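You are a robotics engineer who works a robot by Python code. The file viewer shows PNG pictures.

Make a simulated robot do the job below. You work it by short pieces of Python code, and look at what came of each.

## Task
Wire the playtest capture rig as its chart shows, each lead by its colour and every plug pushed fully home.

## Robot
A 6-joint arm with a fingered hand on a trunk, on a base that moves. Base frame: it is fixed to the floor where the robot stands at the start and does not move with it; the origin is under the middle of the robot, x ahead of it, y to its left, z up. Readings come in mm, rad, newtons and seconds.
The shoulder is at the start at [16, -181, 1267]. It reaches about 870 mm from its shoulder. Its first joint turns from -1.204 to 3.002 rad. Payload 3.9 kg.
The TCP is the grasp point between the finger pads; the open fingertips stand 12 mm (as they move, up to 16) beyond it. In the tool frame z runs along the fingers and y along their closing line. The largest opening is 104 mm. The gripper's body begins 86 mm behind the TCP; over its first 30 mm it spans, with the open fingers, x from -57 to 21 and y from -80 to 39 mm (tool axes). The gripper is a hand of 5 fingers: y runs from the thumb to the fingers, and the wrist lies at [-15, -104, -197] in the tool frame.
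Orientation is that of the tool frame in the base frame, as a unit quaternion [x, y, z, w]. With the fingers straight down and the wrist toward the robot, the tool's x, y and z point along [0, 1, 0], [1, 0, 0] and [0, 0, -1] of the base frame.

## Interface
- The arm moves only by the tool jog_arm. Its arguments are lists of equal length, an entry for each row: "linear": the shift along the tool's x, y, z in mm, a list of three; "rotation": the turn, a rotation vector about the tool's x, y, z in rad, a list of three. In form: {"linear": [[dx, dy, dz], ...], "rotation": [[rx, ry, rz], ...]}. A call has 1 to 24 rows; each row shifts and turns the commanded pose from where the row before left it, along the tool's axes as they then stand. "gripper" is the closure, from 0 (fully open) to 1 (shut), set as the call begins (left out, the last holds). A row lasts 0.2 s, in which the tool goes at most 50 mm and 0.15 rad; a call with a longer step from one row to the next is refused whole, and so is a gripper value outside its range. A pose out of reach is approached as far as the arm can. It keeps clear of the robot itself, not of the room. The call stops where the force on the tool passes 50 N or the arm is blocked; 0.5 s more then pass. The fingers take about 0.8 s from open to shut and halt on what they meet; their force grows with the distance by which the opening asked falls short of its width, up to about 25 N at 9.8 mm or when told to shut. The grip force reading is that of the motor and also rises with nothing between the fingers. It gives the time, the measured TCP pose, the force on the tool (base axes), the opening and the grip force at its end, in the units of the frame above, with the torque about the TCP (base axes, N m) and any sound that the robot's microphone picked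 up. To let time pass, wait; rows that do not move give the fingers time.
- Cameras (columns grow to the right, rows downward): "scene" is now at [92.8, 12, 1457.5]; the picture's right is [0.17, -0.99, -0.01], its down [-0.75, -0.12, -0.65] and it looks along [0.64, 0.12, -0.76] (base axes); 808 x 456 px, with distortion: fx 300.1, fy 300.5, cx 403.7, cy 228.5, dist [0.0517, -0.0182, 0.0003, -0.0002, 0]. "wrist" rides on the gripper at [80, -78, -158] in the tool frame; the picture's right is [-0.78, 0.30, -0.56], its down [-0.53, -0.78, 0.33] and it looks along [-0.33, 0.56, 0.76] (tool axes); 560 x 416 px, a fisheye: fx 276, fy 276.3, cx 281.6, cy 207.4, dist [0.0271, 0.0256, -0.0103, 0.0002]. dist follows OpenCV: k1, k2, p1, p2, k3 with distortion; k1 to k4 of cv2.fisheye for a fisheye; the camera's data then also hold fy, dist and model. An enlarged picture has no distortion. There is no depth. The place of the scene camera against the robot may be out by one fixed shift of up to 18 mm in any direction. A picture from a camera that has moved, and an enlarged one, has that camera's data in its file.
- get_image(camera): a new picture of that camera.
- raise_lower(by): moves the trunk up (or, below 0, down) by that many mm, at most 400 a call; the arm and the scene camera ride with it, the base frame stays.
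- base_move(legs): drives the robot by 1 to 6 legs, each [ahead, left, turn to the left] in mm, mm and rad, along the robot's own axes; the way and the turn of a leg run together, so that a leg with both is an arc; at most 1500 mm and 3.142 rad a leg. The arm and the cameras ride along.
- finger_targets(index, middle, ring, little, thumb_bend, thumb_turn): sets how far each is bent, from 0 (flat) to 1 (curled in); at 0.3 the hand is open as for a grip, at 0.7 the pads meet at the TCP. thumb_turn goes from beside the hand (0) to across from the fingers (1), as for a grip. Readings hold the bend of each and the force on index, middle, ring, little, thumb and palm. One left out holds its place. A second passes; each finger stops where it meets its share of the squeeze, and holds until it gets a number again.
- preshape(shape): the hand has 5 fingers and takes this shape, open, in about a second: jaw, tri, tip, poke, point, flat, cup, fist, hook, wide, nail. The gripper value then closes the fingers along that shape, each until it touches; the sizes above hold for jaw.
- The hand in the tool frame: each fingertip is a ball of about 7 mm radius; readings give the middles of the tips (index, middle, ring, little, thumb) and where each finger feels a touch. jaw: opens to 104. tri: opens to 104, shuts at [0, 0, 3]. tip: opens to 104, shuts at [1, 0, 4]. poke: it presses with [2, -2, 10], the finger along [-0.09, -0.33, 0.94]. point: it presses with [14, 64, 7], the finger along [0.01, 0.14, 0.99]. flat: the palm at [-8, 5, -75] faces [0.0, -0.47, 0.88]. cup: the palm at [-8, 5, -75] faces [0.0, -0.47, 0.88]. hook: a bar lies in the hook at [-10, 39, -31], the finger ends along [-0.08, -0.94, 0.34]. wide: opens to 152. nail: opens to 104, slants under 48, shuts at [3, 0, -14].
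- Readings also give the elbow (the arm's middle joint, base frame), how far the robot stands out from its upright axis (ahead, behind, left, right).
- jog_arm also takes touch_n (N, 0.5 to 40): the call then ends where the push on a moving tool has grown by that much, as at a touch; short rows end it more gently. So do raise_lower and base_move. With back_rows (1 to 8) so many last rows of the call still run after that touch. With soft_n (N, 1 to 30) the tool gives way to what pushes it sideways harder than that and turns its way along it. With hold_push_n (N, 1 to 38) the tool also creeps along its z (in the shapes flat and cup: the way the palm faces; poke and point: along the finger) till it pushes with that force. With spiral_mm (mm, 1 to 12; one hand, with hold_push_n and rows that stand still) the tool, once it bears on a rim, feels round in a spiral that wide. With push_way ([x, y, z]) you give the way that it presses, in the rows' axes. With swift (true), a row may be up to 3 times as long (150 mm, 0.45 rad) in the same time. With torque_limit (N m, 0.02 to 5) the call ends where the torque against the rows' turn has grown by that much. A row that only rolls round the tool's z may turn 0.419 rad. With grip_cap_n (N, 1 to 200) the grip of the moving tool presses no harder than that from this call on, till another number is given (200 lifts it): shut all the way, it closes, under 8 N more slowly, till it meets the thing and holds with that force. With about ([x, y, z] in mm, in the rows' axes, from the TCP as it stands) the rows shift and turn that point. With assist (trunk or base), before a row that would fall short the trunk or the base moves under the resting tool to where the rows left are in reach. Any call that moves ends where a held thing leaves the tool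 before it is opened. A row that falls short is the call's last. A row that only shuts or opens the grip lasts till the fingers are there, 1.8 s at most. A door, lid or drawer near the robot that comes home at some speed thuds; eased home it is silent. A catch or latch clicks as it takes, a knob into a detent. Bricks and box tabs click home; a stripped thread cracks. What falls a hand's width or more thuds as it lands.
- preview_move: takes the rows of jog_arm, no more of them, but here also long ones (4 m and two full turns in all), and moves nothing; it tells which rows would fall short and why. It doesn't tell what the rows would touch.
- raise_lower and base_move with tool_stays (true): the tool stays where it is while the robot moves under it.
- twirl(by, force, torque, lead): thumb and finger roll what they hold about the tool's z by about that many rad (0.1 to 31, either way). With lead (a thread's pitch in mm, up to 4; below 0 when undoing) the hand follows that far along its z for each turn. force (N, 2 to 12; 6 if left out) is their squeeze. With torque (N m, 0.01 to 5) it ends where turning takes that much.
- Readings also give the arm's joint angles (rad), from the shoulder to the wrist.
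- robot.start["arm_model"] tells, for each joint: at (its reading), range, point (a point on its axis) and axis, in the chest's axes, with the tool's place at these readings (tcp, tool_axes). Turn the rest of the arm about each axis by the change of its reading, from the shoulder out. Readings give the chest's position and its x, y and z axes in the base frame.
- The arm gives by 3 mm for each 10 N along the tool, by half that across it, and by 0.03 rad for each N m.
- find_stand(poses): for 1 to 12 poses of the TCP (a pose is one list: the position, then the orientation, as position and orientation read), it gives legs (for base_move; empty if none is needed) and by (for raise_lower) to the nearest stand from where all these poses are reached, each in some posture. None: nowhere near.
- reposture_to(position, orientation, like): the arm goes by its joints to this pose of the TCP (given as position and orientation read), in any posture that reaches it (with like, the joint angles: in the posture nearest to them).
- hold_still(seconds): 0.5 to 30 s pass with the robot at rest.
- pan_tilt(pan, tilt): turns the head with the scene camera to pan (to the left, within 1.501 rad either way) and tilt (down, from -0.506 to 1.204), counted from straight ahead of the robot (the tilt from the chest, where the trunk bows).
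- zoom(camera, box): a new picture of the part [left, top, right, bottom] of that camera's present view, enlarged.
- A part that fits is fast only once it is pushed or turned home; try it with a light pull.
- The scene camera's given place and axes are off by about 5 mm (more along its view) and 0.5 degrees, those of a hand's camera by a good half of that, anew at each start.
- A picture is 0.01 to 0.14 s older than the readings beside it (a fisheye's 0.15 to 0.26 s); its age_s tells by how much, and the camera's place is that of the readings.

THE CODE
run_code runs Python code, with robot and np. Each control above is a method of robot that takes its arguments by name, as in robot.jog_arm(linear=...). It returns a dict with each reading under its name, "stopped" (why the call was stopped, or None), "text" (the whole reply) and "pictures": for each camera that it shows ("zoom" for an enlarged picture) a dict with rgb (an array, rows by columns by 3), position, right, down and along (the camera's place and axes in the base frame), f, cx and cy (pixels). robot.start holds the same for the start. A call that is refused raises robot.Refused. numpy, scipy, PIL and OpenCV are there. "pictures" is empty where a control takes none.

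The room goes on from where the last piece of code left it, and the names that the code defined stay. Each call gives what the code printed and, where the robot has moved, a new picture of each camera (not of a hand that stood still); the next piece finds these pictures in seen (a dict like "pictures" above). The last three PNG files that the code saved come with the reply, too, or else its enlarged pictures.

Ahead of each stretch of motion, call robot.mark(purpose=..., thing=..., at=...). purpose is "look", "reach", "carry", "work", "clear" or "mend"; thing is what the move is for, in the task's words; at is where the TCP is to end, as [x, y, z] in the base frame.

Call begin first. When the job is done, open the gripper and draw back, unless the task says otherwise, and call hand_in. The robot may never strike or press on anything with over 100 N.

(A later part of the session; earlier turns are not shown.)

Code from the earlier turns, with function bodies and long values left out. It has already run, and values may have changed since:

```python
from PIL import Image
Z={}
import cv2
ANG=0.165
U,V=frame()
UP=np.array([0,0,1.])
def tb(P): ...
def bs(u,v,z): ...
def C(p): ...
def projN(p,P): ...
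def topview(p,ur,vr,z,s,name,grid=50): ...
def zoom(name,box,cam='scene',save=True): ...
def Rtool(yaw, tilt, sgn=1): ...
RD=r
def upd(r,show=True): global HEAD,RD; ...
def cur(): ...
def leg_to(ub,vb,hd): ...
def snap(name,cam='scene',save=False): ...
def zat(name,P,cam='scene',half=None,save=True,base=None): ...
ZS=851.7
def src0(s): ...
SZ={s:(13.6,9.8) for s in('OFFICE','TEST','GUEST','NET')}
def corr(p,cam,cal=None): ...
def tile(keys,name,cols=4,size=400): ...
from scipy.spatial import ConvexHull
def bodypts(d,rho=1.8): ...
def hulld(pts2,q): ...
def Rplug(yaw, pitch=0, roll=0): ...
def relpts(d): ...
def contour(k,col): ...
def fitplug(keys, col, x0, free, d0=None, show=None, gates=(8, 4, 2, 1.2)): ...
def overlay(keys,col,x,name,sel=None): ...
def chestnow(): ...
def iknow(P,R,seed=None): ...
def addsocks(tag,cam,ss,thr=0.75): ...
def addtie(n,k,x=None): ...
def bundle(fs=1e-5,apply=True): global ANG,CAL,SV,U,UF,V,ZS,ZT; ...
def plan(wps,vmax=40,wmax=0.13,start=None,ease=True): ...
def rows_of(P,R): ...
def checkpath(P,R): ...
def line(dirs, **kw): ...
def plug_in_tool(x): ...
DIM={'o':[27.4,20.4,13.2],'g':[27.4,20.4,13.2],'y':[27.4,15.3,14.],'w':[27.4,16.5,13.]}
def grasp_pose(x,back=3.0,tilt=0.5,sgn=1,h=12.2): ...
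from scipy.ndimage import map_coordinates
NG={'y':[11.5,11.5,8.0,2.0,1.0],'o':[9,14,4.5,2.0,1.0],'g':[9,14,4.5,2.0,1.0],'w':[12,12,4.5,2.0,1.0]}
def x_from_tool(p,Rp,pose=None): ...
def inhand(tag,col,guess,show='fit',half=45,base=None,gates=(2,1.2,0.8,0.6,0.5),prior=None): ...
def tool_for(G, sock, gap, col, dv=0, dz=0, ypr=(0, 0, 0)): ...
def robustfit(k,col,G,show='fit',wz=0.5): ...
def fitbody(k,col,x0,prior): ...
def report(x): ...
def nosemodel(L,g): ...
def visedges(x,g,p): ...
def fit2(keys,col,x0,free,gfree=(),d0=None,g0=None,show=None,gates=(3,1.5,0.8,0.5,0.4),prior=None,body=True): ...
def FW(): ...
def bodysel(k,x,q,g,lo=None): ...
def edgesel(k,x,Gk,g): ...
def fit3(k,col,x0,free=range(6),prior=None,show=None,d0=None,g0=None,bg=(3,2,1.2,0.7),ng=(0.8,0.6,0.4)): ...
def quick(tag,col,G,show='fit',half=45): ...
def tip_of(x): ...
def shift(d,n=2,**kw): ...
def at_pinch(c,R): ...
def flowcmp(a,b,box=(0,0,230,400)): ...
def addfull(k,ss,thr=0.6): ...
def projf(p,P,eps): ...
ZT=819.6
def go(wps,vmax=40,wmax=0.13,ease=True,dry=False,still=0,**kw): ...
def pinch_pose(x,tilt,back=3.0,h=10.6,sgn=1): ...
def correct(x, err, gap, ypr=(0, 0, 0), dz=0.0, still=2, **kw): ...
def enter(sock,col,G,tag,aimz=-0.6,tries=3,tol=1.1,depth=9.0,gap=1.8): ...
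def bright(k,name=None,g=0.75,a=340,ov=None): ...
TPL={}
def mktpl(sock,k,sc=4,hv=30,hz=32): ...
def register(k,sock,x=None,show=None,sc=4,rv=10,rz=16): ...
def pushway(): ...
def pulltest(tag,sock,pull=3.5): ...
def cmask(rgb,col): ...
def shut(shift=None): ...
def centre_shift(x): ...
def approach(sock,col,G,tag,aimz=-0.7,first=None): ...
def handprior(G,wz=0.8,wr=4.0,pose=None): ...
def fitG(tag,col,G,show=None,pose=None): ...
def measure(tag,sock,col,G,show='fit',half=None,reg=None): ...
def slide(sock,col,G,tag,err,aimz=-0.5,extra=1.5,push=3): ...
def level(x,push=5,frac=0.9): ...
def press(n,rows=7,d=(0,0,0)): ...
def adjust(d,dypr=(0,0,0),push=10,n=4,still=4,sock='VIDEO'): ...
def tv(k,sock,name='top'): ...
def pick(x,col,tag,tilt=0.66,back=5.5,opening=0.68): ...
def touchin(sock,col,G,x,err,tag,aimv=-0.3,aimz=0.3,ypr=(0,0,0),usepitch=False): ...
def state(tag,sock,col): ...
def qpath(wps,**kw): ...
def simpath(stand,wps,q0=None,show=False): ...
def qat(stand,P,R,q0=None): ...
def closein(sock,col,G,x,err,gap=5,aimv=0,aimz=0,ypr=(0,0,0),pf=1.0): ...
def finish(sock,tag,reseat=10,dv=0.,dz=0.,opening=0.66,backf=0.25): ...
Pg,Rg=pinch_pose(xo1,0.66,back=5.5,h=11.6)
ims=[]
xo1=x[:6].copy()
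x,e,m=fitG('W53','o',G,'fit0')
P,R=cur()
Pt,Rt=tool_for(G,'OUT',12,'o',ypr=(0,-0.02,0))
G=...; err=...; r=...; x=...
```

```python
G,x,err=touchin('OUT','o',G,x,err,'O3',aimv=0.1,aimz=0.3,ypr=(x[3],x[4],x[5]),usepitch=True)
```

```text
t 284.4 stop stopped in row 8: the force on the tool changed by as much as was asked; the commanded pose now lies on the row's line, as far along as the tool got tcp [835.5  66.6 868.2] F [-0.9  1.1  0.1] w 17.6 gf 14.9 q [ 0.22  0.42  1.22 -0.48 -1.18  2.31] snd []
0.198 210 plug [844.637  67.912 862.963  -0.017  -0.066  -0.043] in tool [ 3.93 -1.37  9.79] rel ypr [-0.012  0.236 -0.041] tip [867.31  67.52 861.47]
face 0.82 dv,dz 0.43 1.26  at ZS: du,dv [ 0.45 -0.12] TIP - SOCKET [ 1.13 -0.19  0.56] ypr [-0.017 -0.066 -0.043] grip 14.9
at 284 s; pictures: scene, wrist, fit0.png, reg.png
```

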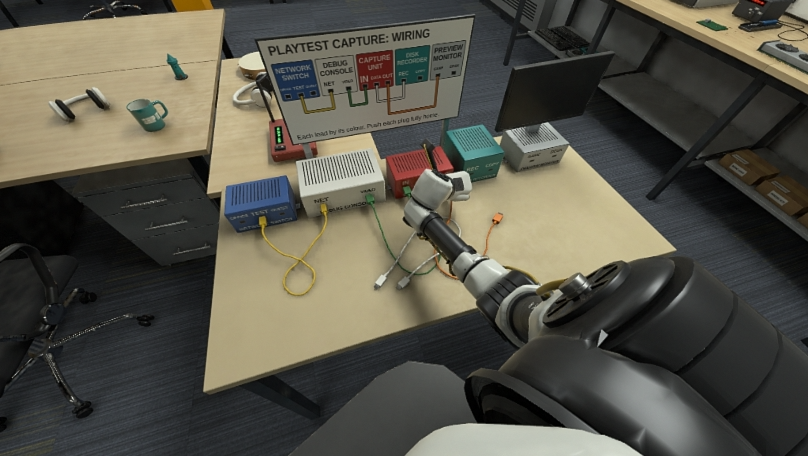

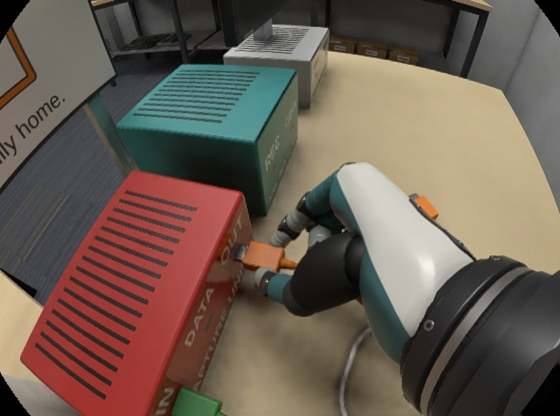

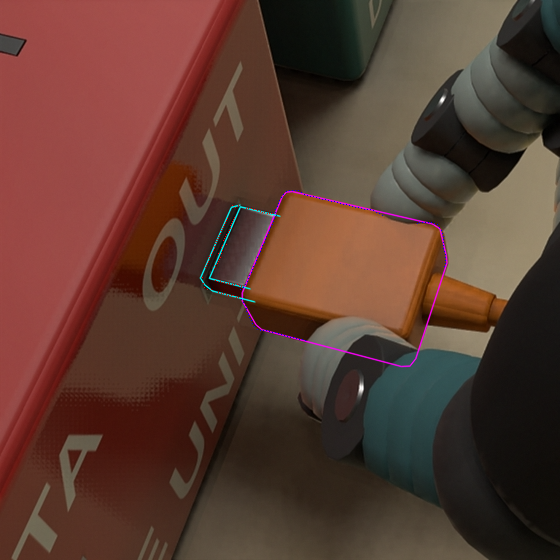

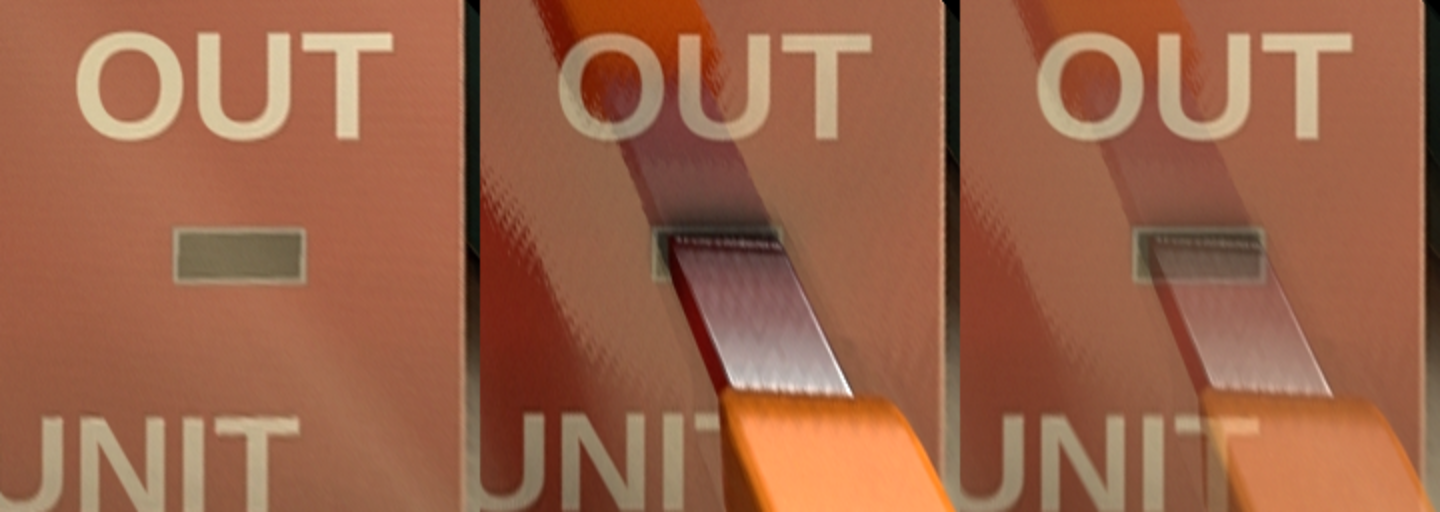

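```python
r=adjust((0,0.8,-1.0),push=7,n=2,still=3,sock='OUT')
state('O4','OUT','o')
```

```text
t 285.7 stop None tcp [836.7  66.7 868.8] F [-5.4  0.2 -0.1] w 16.6 gf 24.7 q [ 0.23  0.42  1.2  -0.48 -1.17  2.31] snd []
moved [1.2 0.1 0.6] meanF [-4.8  0.8  0.3] torque [0.01 0.04 0.02]
[-0.1, 13.3, 3.1] [-0.5, -15.4, 2.2] [22.8, 0.1, 0.0, 0.0, 24.0, 0.0]
at 286 s; pictures: scene, wrist, top.png
```

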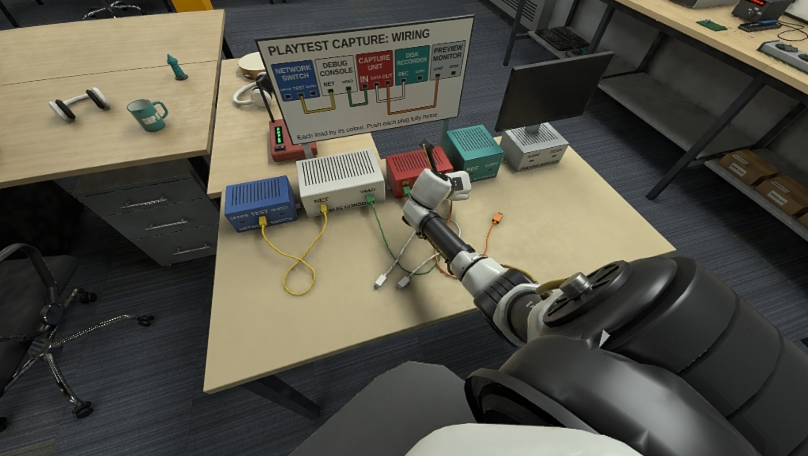

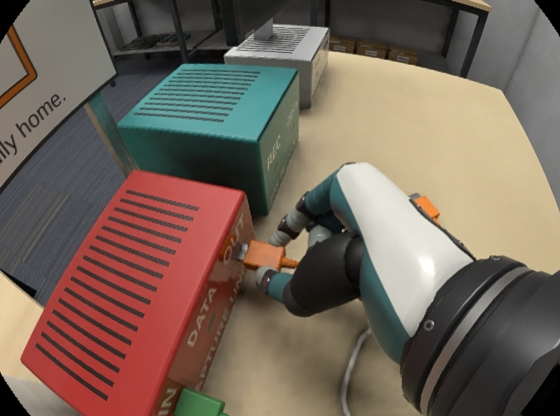

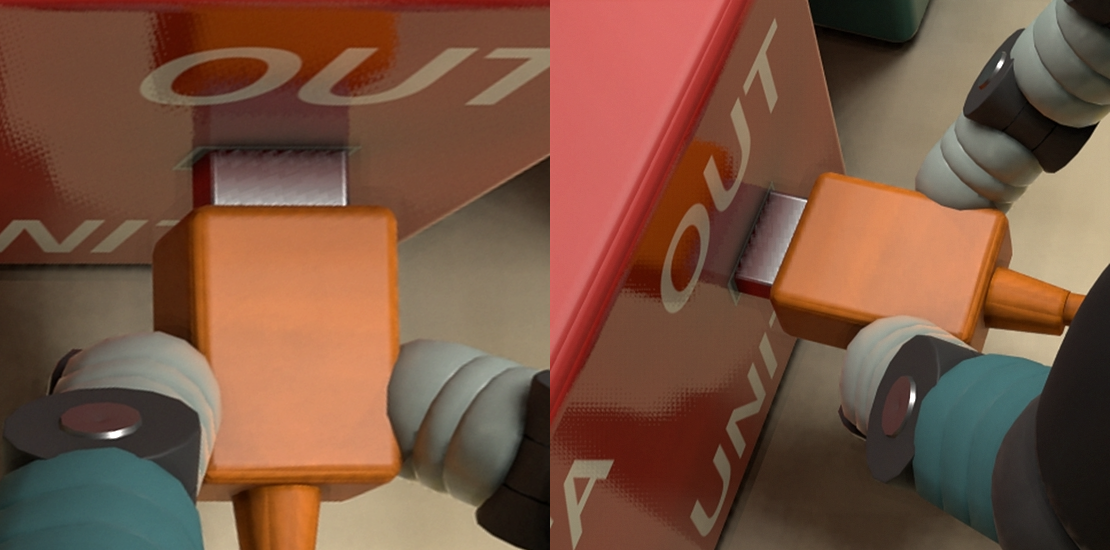

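```python
r=press(19,rows=8,d=(0,1.5,-1.0))
state('O5','OUT','o')
```

```text
t 287.5 stop None tcp [843.9  66.8 867.4] F [-14.7   1.1   1.9] w 16.7 gf 25.0 q [ 0.27  0.41  1.14 -0.49 -1.15  2.3 ] snd ['heard: snap']
moved [ 7.2  0.1 -1.4] meanF [-12.    0.1   1.8] torque [ 0.02  0.02 -0.04]
[-0.1, 13.3, 3.1] [-0.9, -14.9, 1.5] [23.6, 0.0, 0.0, 0.0, 24.9, 0.1]
at 288 s; pictures: scene, wrist, top.png
```

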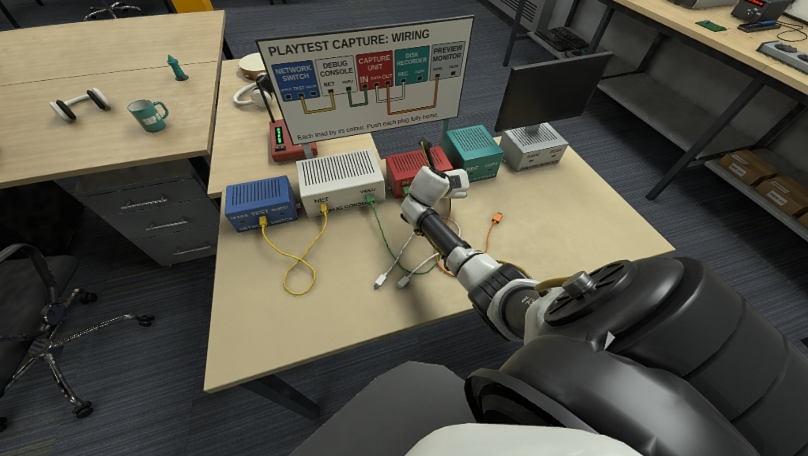

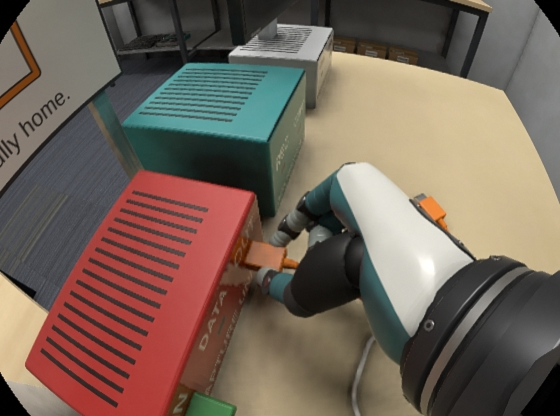

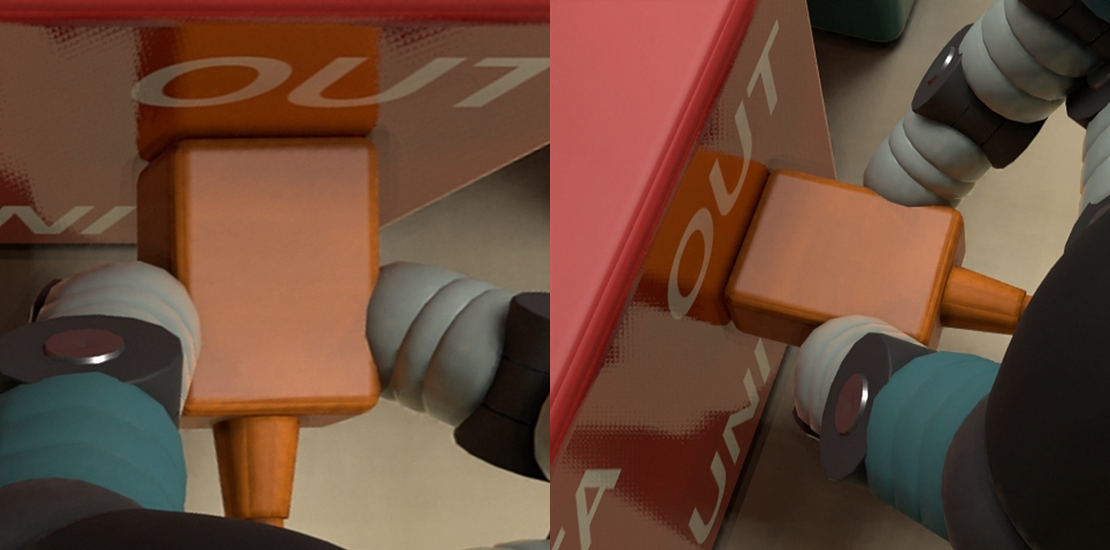

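```python
finish('OUT','O6',reseat=11,backf=0.4,opening=0.66)
b=snap('S54')
zat('S54a',bs(660,200,ZT),'scene',half=80,base=b)
```

```text
t 289.4 stop None tcp [841.1  68.3 864.8] F [ 5.1 -0.7 -1. ] w 16.7 gf 25.3 q [ 0.24  0.41  1.19 -0.49 -1.16  2.31] snd []
moved [-2.8  1.5 -2.6] mean F [ 1.4 -0.2 -0.8]
t 290.7 stop None tcp [843.8  67.1 866.4] F [-10.   -0.1   1. ] w 16.7 gf 24.9 q [ 0.26  0.41  1.15 -0.49 -1.16  2.31] snd []
moved [ 2.6 -1.2  1.6] meanF [-6.4 -0.1  0.7] torque [-0.02  0.01 -0.03]
t 292.0 stop None tcp [844.6  68.4 866.9] F [-0.   0.3  0.1] w 35.3 gf 0.1 q [ 0.26  0.41  1.16 -0.49 -1.15  2.31] snd []
at 292 s; pictures: scene, wrist, top.png, S54a.png
```

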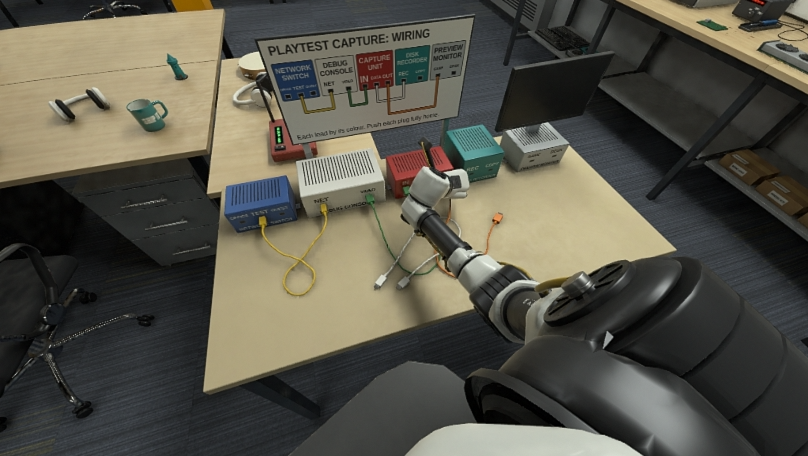

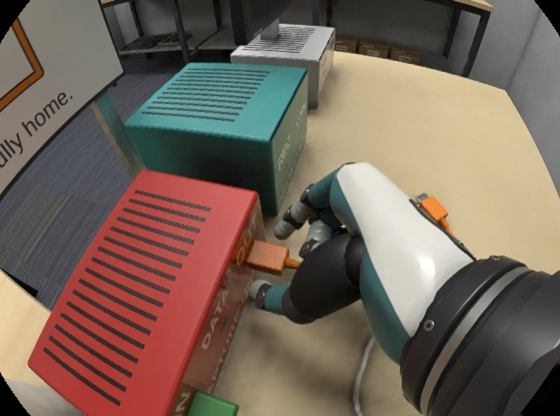

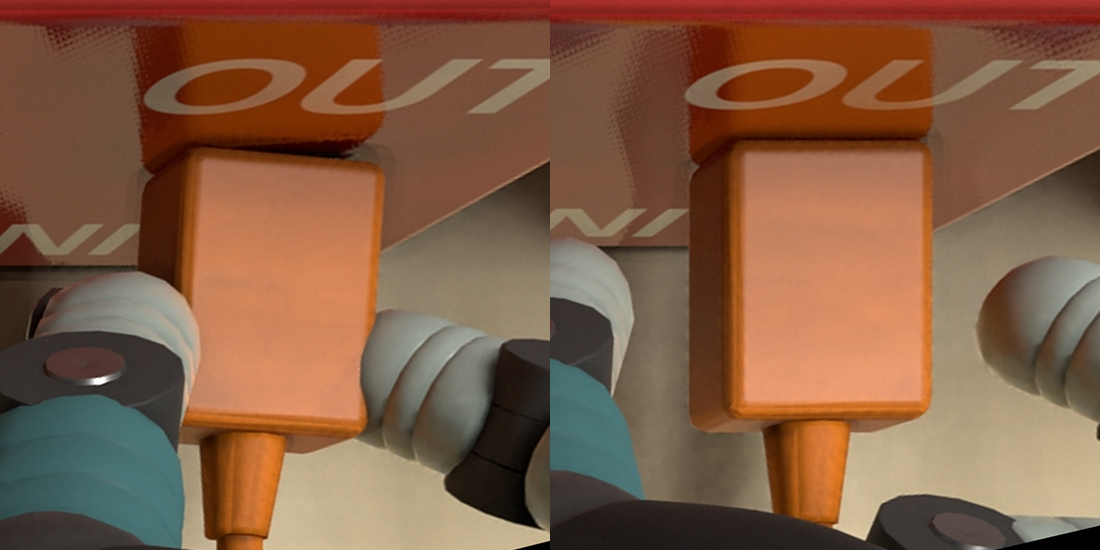

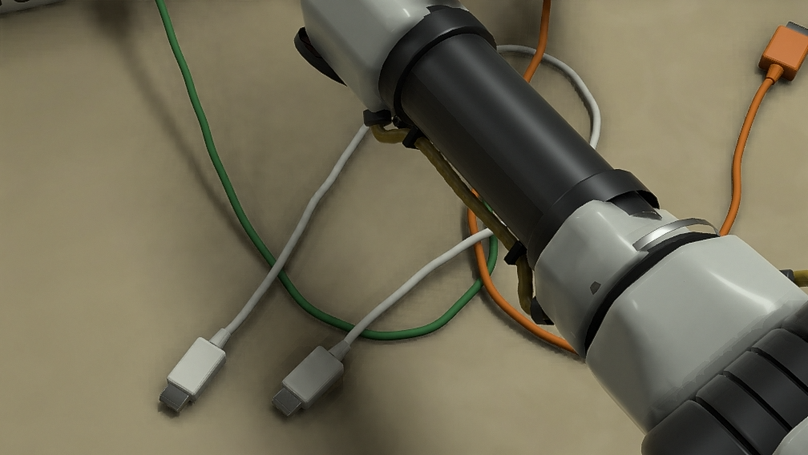

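```python
print(SZ)
zat('S54w',bs(600,295,ZT+6),'scene',half=36,base=b)
topview('S54w',(560,660),(240,360),ZT+13,8,'tv',grid=10)
```

```text
{'OFFICE': (13.6, 9.8), 'TEST': (13.6, 9.8), 'GUEST': (13.6, 9.8), 'NET': (13.6, 9.8), 'VIDEO': (15.8, 6.0), 'IN': (15.8, 6.0), 'OUT': (15.8, 6.0), 'GAME': (15.8, 6.0), 'DESK': (15.8, 6.0), 'DATA': (13.6, 6.0), 'REC': (13.6, 6.0), 'COPY': (13.6, 6.0)}
at 292 s; pictures: S54w.png, tv.png
```

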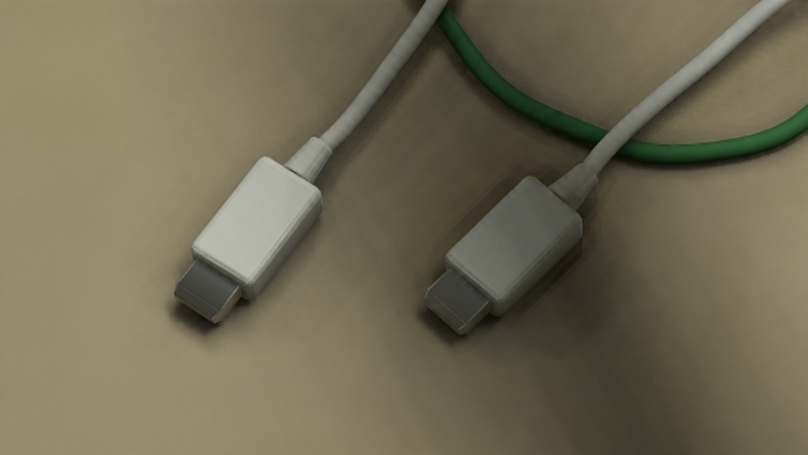

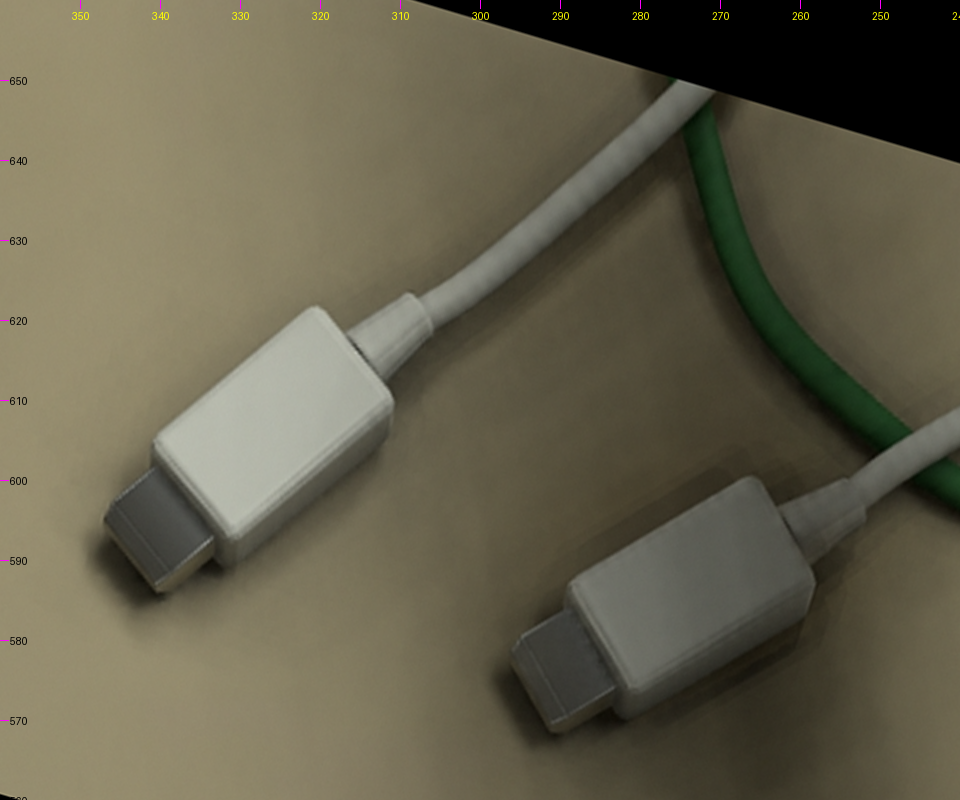

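```python
xw1=np.array([607.3,325.8,ZT+6.5,2.28,0,0]);xw2=np.array([587.3,273.7,ZT+6.5,2.117,0,0])
Pg,Rg=pinch_pose(xw1,0.66,back=5,h=11.6)
P,R=cur()
r=go([(P+22*UP-14*U,R)],vmax=22,gripper=0.68,ease=False)
robot.mark(purpose='reach',thing='white plug w1',at=Pg.tolist())
wps=[(bs(800,85,ZS+65),Rtool(0.25,0.64,1)),(bs(690,220,ZT+115),Rtool(1.4,0.62,1)),(Pg+55*UP+12*U-12*V,Rtool(2.15,0.66,1)),(Pg+32*UP,Rg)]
go(wps,vmax=40,wmax=0.145,dry=True)
r=go(wps,vmax=40,wmax=0.145,still=2)
zat('W55',bs(*xw1[:3]),'wrist',half=45,base=FW())
```

```text
t 293.0 stop None tcp [831.7  68.3 888.2] F [-0.4  0.4  0. ] w 31.2 gf 0.1 q [ 0.2   0.44  1.31 -0.45 -1.24  2.28] snd []
rows 17 margins [0.72 0.76 0.75 0.79 0.7  0.64 0.58 0.55 0.52 0.5  0.47 0.45 0.44 0.45 0.49 0.54 0.61 0.67] [-0.148  0.665  0.     1.846  1.364 -1.064 -0.079]
t 296.8 stop None tcp [610.7 321.2 867.9] F [-0.4 -0.1  0.7] w 31.4 gf 0.0 q [-0.15  0.66  1.86  1.36 -1.08 -0.07] snd []
at 297 s; pictures: scene, wrist, W55.png
```

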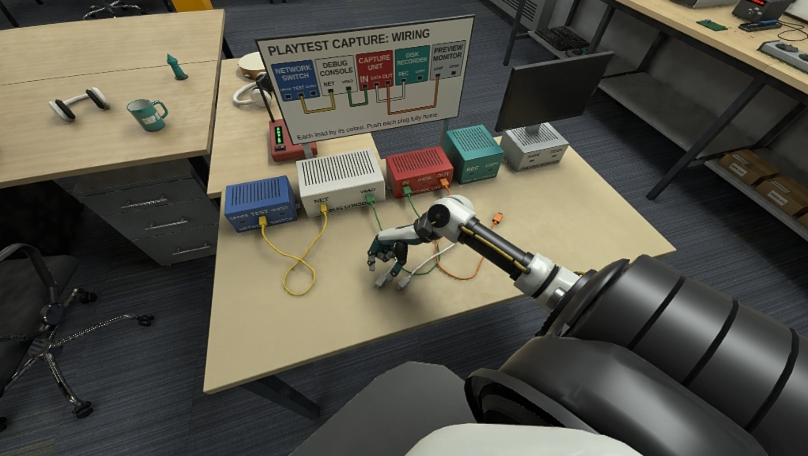

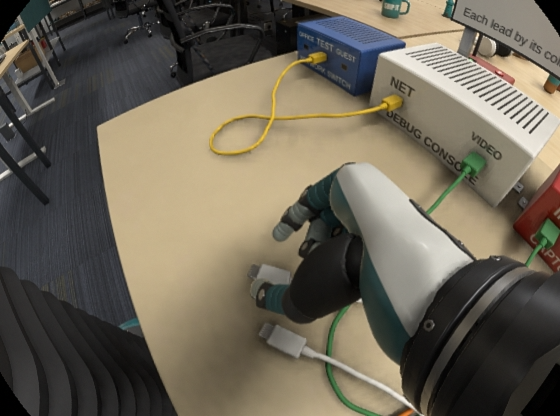

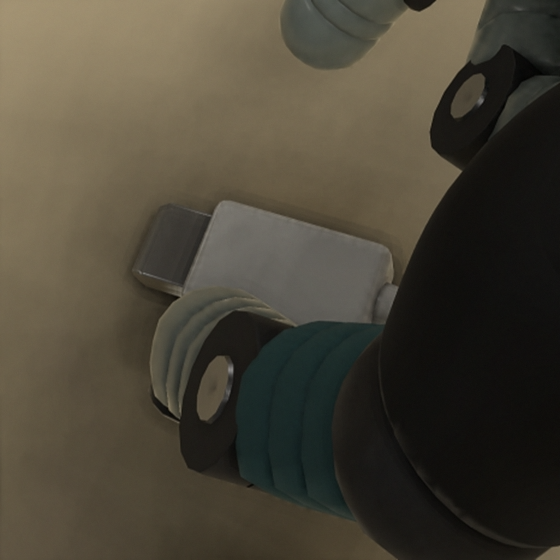

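```python
zat('W55b',bs(*xw2[:3]),'wrist',half=36,base=FW(),save=False)
FING={}
def fingermask(k,pts):
    # True where pts are clear of thumb and index
    if k not in FING: return np.ones(len(pts),bool)
    p=C(k);P,R,ft=FING[k];ok=np.ones(len(pts),bool)
    for a,b,rad in [(ft[0],ft[0]+np.array([2,16,-30]),8.5),(ft[4],ft[4]+np.array([1,-16,-30]),10.0),(ft[4]+np.array([1,-10,-20]),ft[4]+np.array([0,-25,-70]),15.0)]:
        for t in np.linspace(0,1,12):
            c=P+R@(a+(b-a)*t);d=abs((c-p['position'])@p['along'])
            ok&=np.linalg.norm(pts-projN(p,c[None])[0],axis=1)>rad*p['f']/d
    return ok
def notefing(k): FING[k]=(*cur(),np.array(RD['fingertips']))
_GW={}
def bodyselW(k,x,g):
    p=C(k);Rr=Rplug(*x[3:6]);c=bs(*x[:3]);sc=abs((c-p['position'])@p['along'])/p['f']
    key=(k,id(Z[k]))
    if key not in _GW:
        f=cv2.GaussianBlur(Z[k]['rgb'].astype(np.float32),(0,0),1.2)+6;l=np.log(f)
        _GW[key]=np.dstack([l.mean(2)*1.0,(l[...,2]-(l[...,0]+l[...,1])/2)*3.0,(l[...,0]-l[...,1])*2.0])
    F=_GW[key];W=lambda pts: projN(p,c+pts@Rr.T)
    h=W(bodypts(x[6:9]));h=h[ConvexHull(h).vertices];pts=[];ns=[]
    for a,b in zip(h,np.roll(h,-1,0)):
        ln=np.linalg.norm(b-a)
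        if ln*sc<2.5: continue
        n=np.array([(b-a)[1],-(b-a)[0]])/ln
        for t in np.linspace(0.05,0.95,int(ln*sc/0.5)): pts.append(a+t*(b-a));ns.append(n)
    pts=np.array(pts);ns=np.array(ns);Hh,Ww=F.shape[:2]
    boot=np.array([[-x[6]/2-d,3.8*np.cos(t),3.8*np.sin(t)] for d in (0,16) for t in np.linspace(0,6.28,10)])
    ok=(hulld(W(boot),pts)*sc>0.5)&fingermask(k,pts)&(pts.min(1)>8)&(pts[:,0]<Ww-8)&(pts[:,1]<Hh-8)
    if (Rr.T@(p['position']-c))[0]>x[6]/2-8: ok&=hulld(W(nosemodel(x[6],x[9:])[:12]),pts)*sc>0.4
    pts,ns=pts[ok],ns[ok];rr=max(2,g/sc);ts=np.arange(-rr-.5,rr+.6,.5)
    pp=pts[:,None]+ts[None,:,None]*ns[:,None]
    pr=np.stack([map_coordinates(F[...,c_],[pp[...,1],pp[...,0]],order=1) for c_ in range(3)],-1)
    gm=np.linalg.norm(pr[:,2:]-pr[:,:-2],axis=2);ii=(gm*np.exp(-0.3*(ts[1:-1]/rr)**2)).argmax(1)
    good=(gm[np.arange(len(ii)),ii]>0.03)&(ii>0)&(ii<gm.shape[1]-1)
    return (pts+ts[ii+1][:,None]*ns)[good]
_bodysel0=globals().get('_bodysel0',bodysel);_contour0=globals().get('_contour0',contour)
def contour(k,col): return None if col=='w' else _contour0(k,col)
def bodysel(k,x,q,g,lo=None): return bodyselW(k,x,g) if q is None else _bodysel0(k,x,q,g,lo)
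NG['w']=[11.5,12.0,4.5,1.5,0.5,9.0,11.0,2.4]
notefing('W55');notefing('W55b')
for k,x0 in [('W55b',xw2),('S54w',xw1),('W55',xw1)]:
    x,e,m=fit3(k,'w',x0,free=[0,1,3],bg=(3,2,1.2,0.7),ng=(),show='f'+k);print(k,x[:6],e,m)
    if k=='W55b': xb=x
im=[np.array(Image.open('f'+k+'.png')) for k in ('W55b','W55')]
Image.fromarray(np.clip(np.hstack(im)*1.5,0,255).astype(np.uint8)).save('both.png')
```

```text
W55b [589.404 272.223 826.1     2.101   0.      0.   ] 0.062 74
S54w [608.781 325.621 826.1     2.261   0.      0.   ] 0.19 111
W55 [609.245 324.375 826.1     2.271   0.      0.   ] 0.073 77
at 297 s; pictures: fS54w.png, fW55.png, both.png
```

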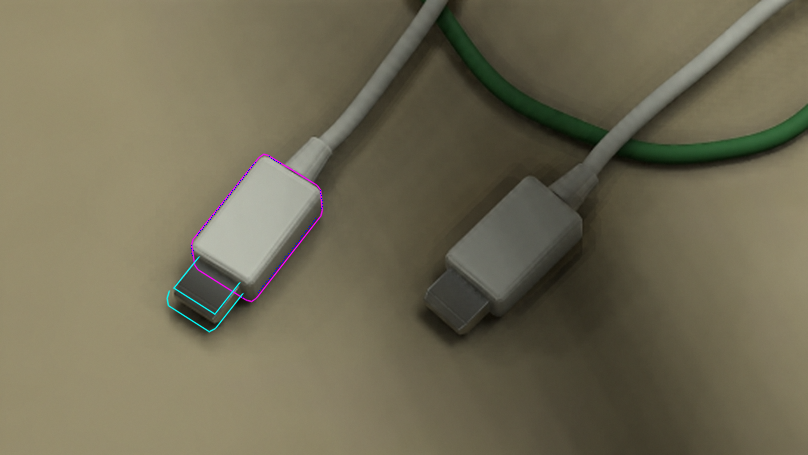

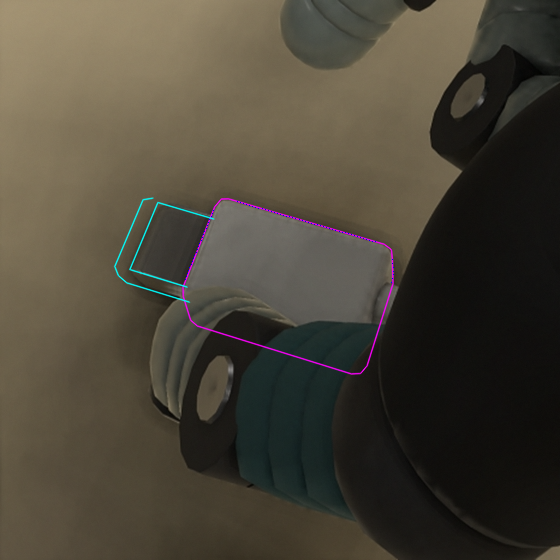

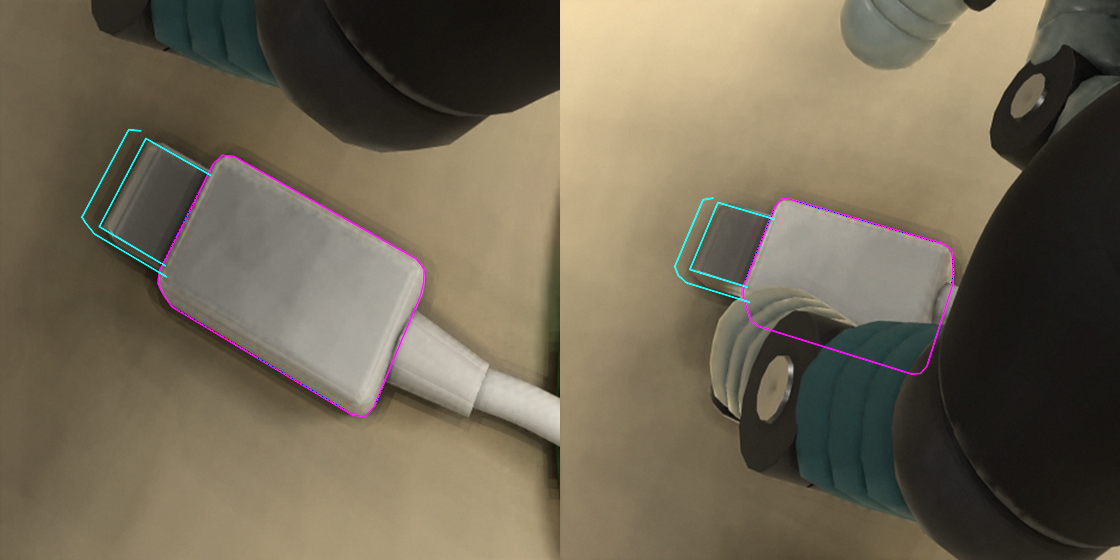

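```python
NG['w']=[9.02,11.9,3.6,1.5,0.5,7.16,11.0,2.25]
x,e,m=fit3('W55b','w',xb,free=[0,1,3,6,7,9,10,14,15],bg=(1.2,0.7),ng=(0.8,0.6,0.4),show='fa');print(x.round(2),e,m)
x,e,m=fit3('W55','w',xw1,free=[0,1,3],bg=(3,2,1.2,0.7),ng=(0.8,0.6,0.4),show='fb');print(x.round(2),e,m)
im=[np.array(Image.open(k+'.png')) for k in ('fa','fb')]
Image.fromarray(np.clip(np.hstack(im)*1.5,0,255).astype(np.uint8)).save('both.png')
Image.fromarray(np.clip(cv2.resize(Z['W55b']['rgb'][110:330,60:280],None,fx=3,fy=3,interpolation=cv2.INTER_CUBIC)*1.8,0,255).astype(np.uint8)).save('nose.png')
```

```text
[589.57 272.2  826.1    2.1    0.     0.    27.65  16.76  13.     8.8   11.9    3.6    1.5    0.5    7.29  11.67   2.25] 0.056 163
[609.01 324.69 826.1    2.26   0.     0.    27.4   16.5   13.     9.02  11.9    3.6    1.5    0.5    7.16  11.     2.25] 0.171 158
at 297 s; pictures: fb.png, both.png, nose.png
```

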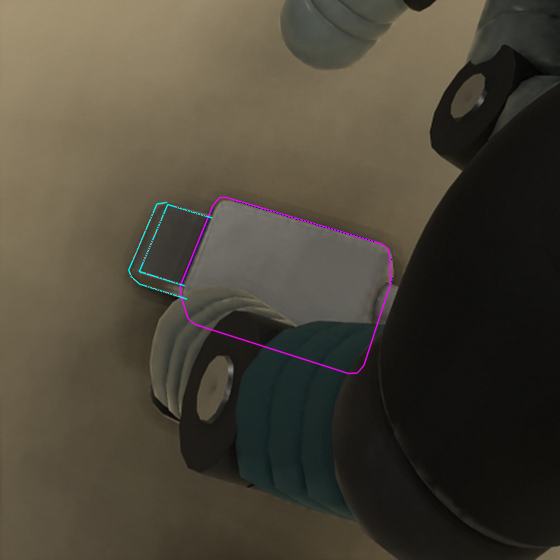

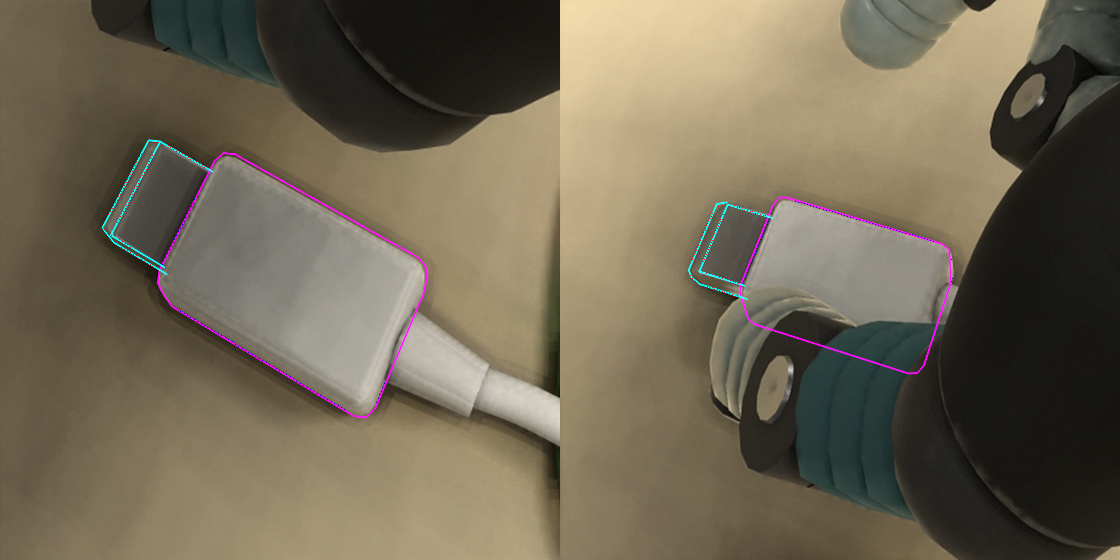

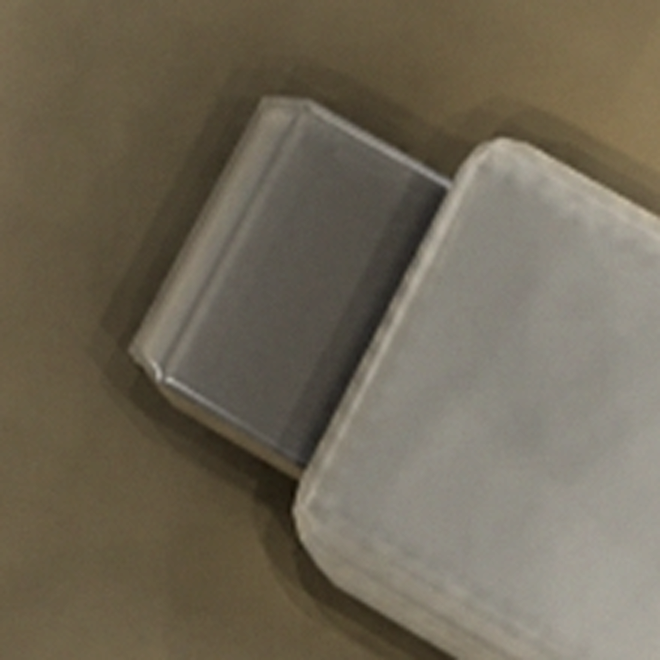

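```python
DIM['w']=[27.5,16.6,13.0];NG['w']=[8.85,11.9,3.6,1.5,0.5,7.2,11.5,2.25]
_zoom0=globals().get('_zoom0',zoom)
def zoom(name,box,cam='scene',save=True):
    p=_zoom0(name,box,cam,save)
    if cam=='wrist': notefing(name)
    return p
xw1=np.array([609.2,324.4,ZT+6.5,2.268,0,0])
G,x=pick(xw1,'w','W56',tilt=0.66,back=4.5,opening=0.71)
zat('W57',bs(*xw1[:3]),'wrist',half=45,base=FW(),save=False)
x,e,m=fitG('W57','w',G,'fit0');print(e,m);G=report(x)
```

```text
t 298.3 stop None tcp [616.5 318.3 834.5] F [-0.1 -0.3  0.6] w 30.1 gf 0.0 q [-0.13  0.6   1.76  1.33 -1.07 -0.16] snd []
t 299.6 stop stopped in row 4: the force on the tool changed by as much as was asked; the commanded pose now lies on the row's line, as far along as the tool got tcp [615.8 318.3 832.9] F [0.9 0.1 1.4] w 29.7 gf 0.0 q [-0.13  0.59  1.75  1.33 -1.06 -0.16] snd []
pinch height 10.88961608245154 [0.1, 0.0, 0.1, 0.0, 0.8, 0.1] [None, None, None, None, [-6.1, -25.5, 11.2]]
[609.002 324.169 826.1     2.246   0.      0.   ] 0.203 193
[ 2.891 -1.518 10.8  ] [ 0.011 -0.004 -0.018]
t 301.3 stop None tcp [614.7 318.2 831.8] F [0.4 1.  0.3] w 10.5 gf 11.1 q [-0.13  0.6   1.76  1.34 -1.06 -0.16] snd []
[1.8, 11.1, 3.8] [-0.4, -15.1, 2.3] [[2.3, 7.4, 3.7], None, None, None, [-0.8, -9.9, 2.1]] [11.0, 0.0, 0.0, 0.1, 11.4, 0.0]
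0.169 152
plug [607.674 323.851 825.796   2.36    0.043   0.02 ] in tool [ 3.35 -1.8  10.14] rel ypr [0.094 0.112 0.037] tip [591.65 339.76 826.76]
at 301 s; pictures: scene, wrist, fit1.png, fit0.png
```

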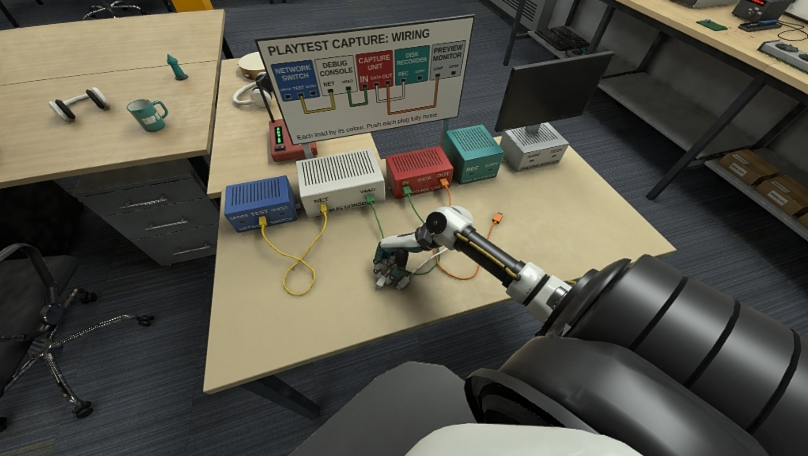

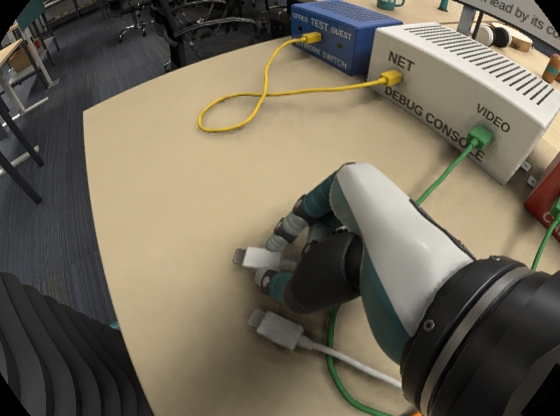

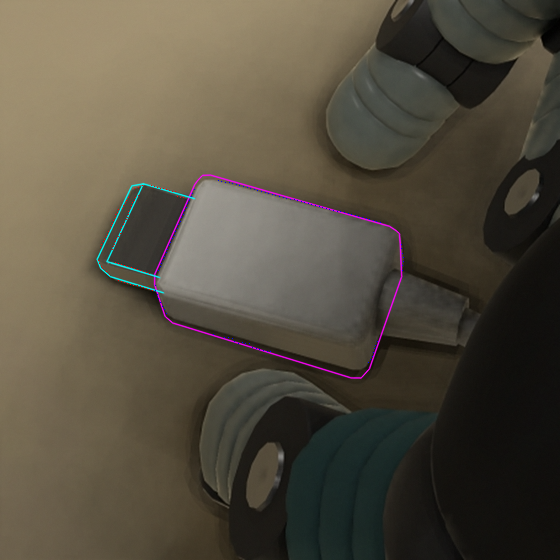

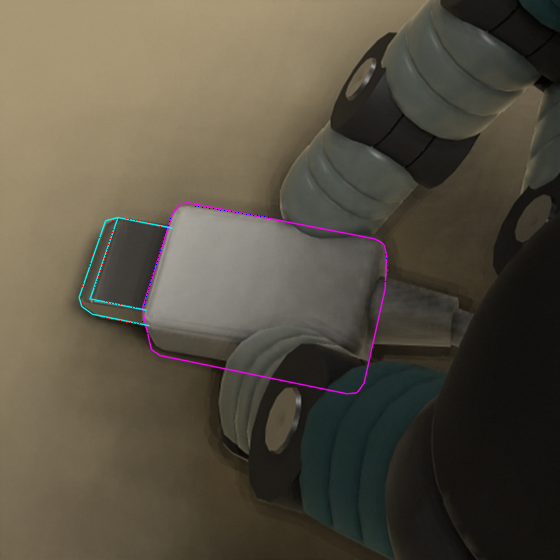

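```python
P,R=cur()
Pt,Rt=tool_for(G,'DATA',13,'w',ypr=(0,-0.03,0))
robot.mark(purpose='carry',thing='white plug w1 to DATA',at=Pt.tolist())
wps=[(P+22*UP+3*U,R),(bs(665,318,ZT+66),Rtool(1.7,0.66,1)),(bs(745,275,ZT+76),Rtool(0.8,0.66,1)),(bs(790,195,ZT+78),Rtool(0.05,0.66,1)),(Pt-14*U+16*UP+10*V,Rt),(Pt,Rt)]
go(wps,vmax=32,wmax=0.14,dry=True)
r=go(wps,vmax=32,wmax=0.14,still=2)
G1,x,err=measure('D1','DATA','w',G,'fit0',reg='reg')
b=snap('S58');zat('S58a',bs(680,170,ZT),'scene',half=90,base=b)
```

```text
rows 21 margins [0.77 0.73 0.64 0.58 0.55 0.53 0.52 0.52 0.54 0.56 0.6  0.63 0.59 0.56 0.54 0.53 0.53 0.54 0.57 0.59 0.6  0.65] [ 0.316  0.271  0.     1.178 -0.606 -1.354  2.285]
t 306.2 stop None tcp [818.8 122.2 868.3] F [ 0.5 -0.2  0.2] w 11.5 gf 11.2 q [ 0.3   0.27  1.2  -0.61 -1.37  2.28] snd []
0.115 160 plug [828.836 125.708 862.394  -0.03   -0.014   0.01 ] in tool [ 4.93 -4.67 10.11] rel ypr [0.065 0.093 0.051] tip [851.42 125.03 862.08]
face 0.85 dv,dz 0.41 0.14  at ZS: du,dv [0.04 0.34] TIP - SOCKET [-14.35  -1.06   1.17] ypr [-0.03  -0.014  0.01 ] grip 11.2
at 306 s; pictures: scene, wrist, fit0.png, reg.png, S58a.png
```

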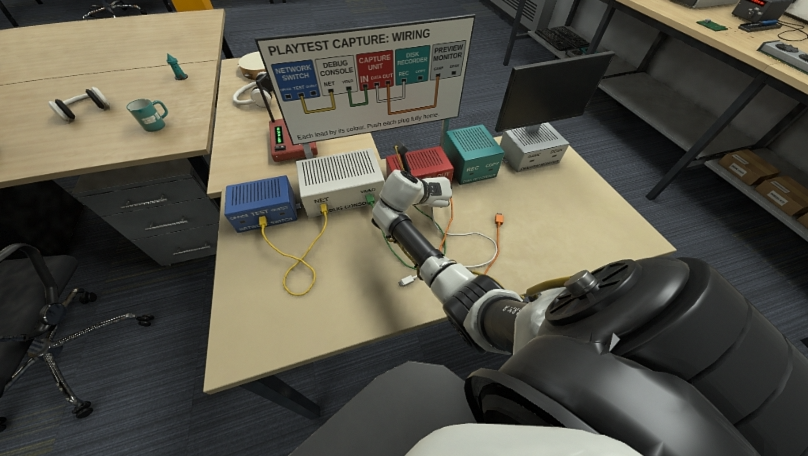

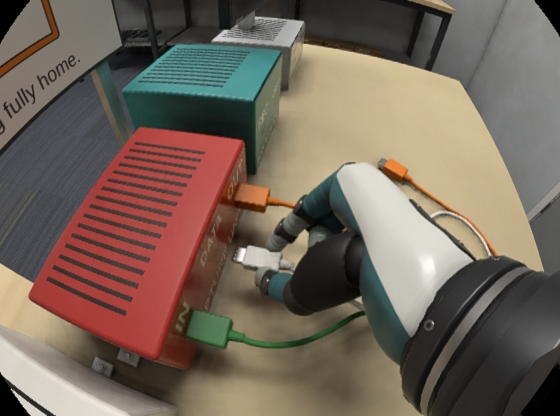

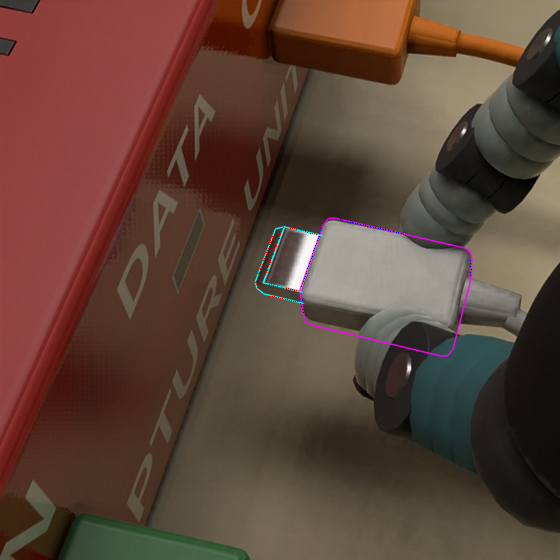

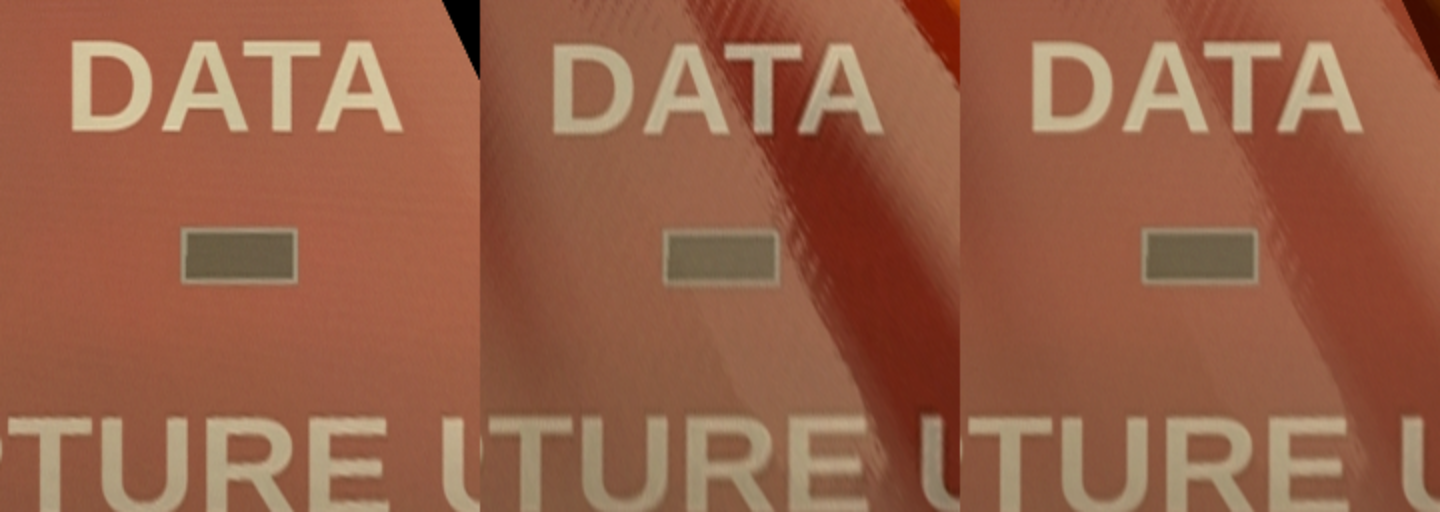

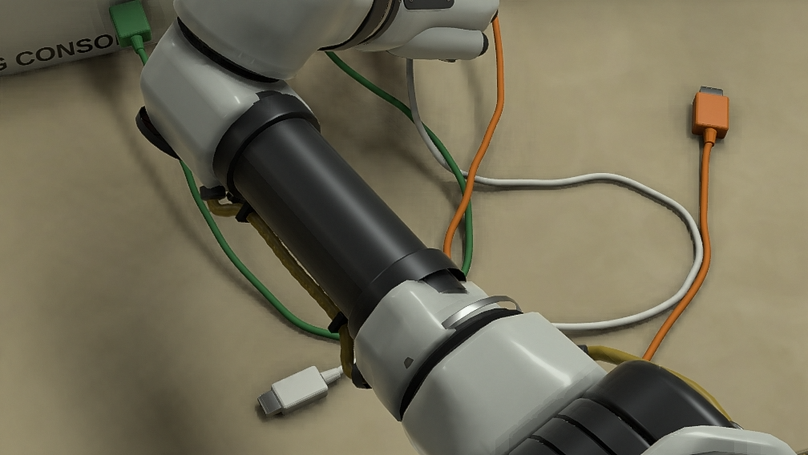

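```python
G=G1
r=closein('DATA','w',G,x,err,gap=2.5,aimv=-0.2,aimz=0.3,ypr=(-0.02,0,0),pf=0.6)
G,x,err=measure('D2','DATA','w',G,'fit0',reg='reg')
```

```text
t 307.1 stop None tcp [835.  124.3 866.7] F [-0.6  0.4  0.3] w 12.0 gf 10.5 q [ 0.35  0.26  1.12 -0.63 -1.33  2.29] snd []
0.142 158 plug [843.204 127.807 859.658  -0.06    0.011   0.018] in tool [ 2.75 -4.48 10.06] rel ypr [0.028 0.075 0.064] tip [865.76 126.44 859.91]
face 0.58 dv,dz 2.18 2.33  at ZS: du,dv [0.59 1.04] TIP - SOCKET [-0.55 -0.35 -1.  ] ypr [-0.06   0.011  0.018] grip 10.5
at 307 s; pictures: scene, wrist, fit0.png, reg.png
```

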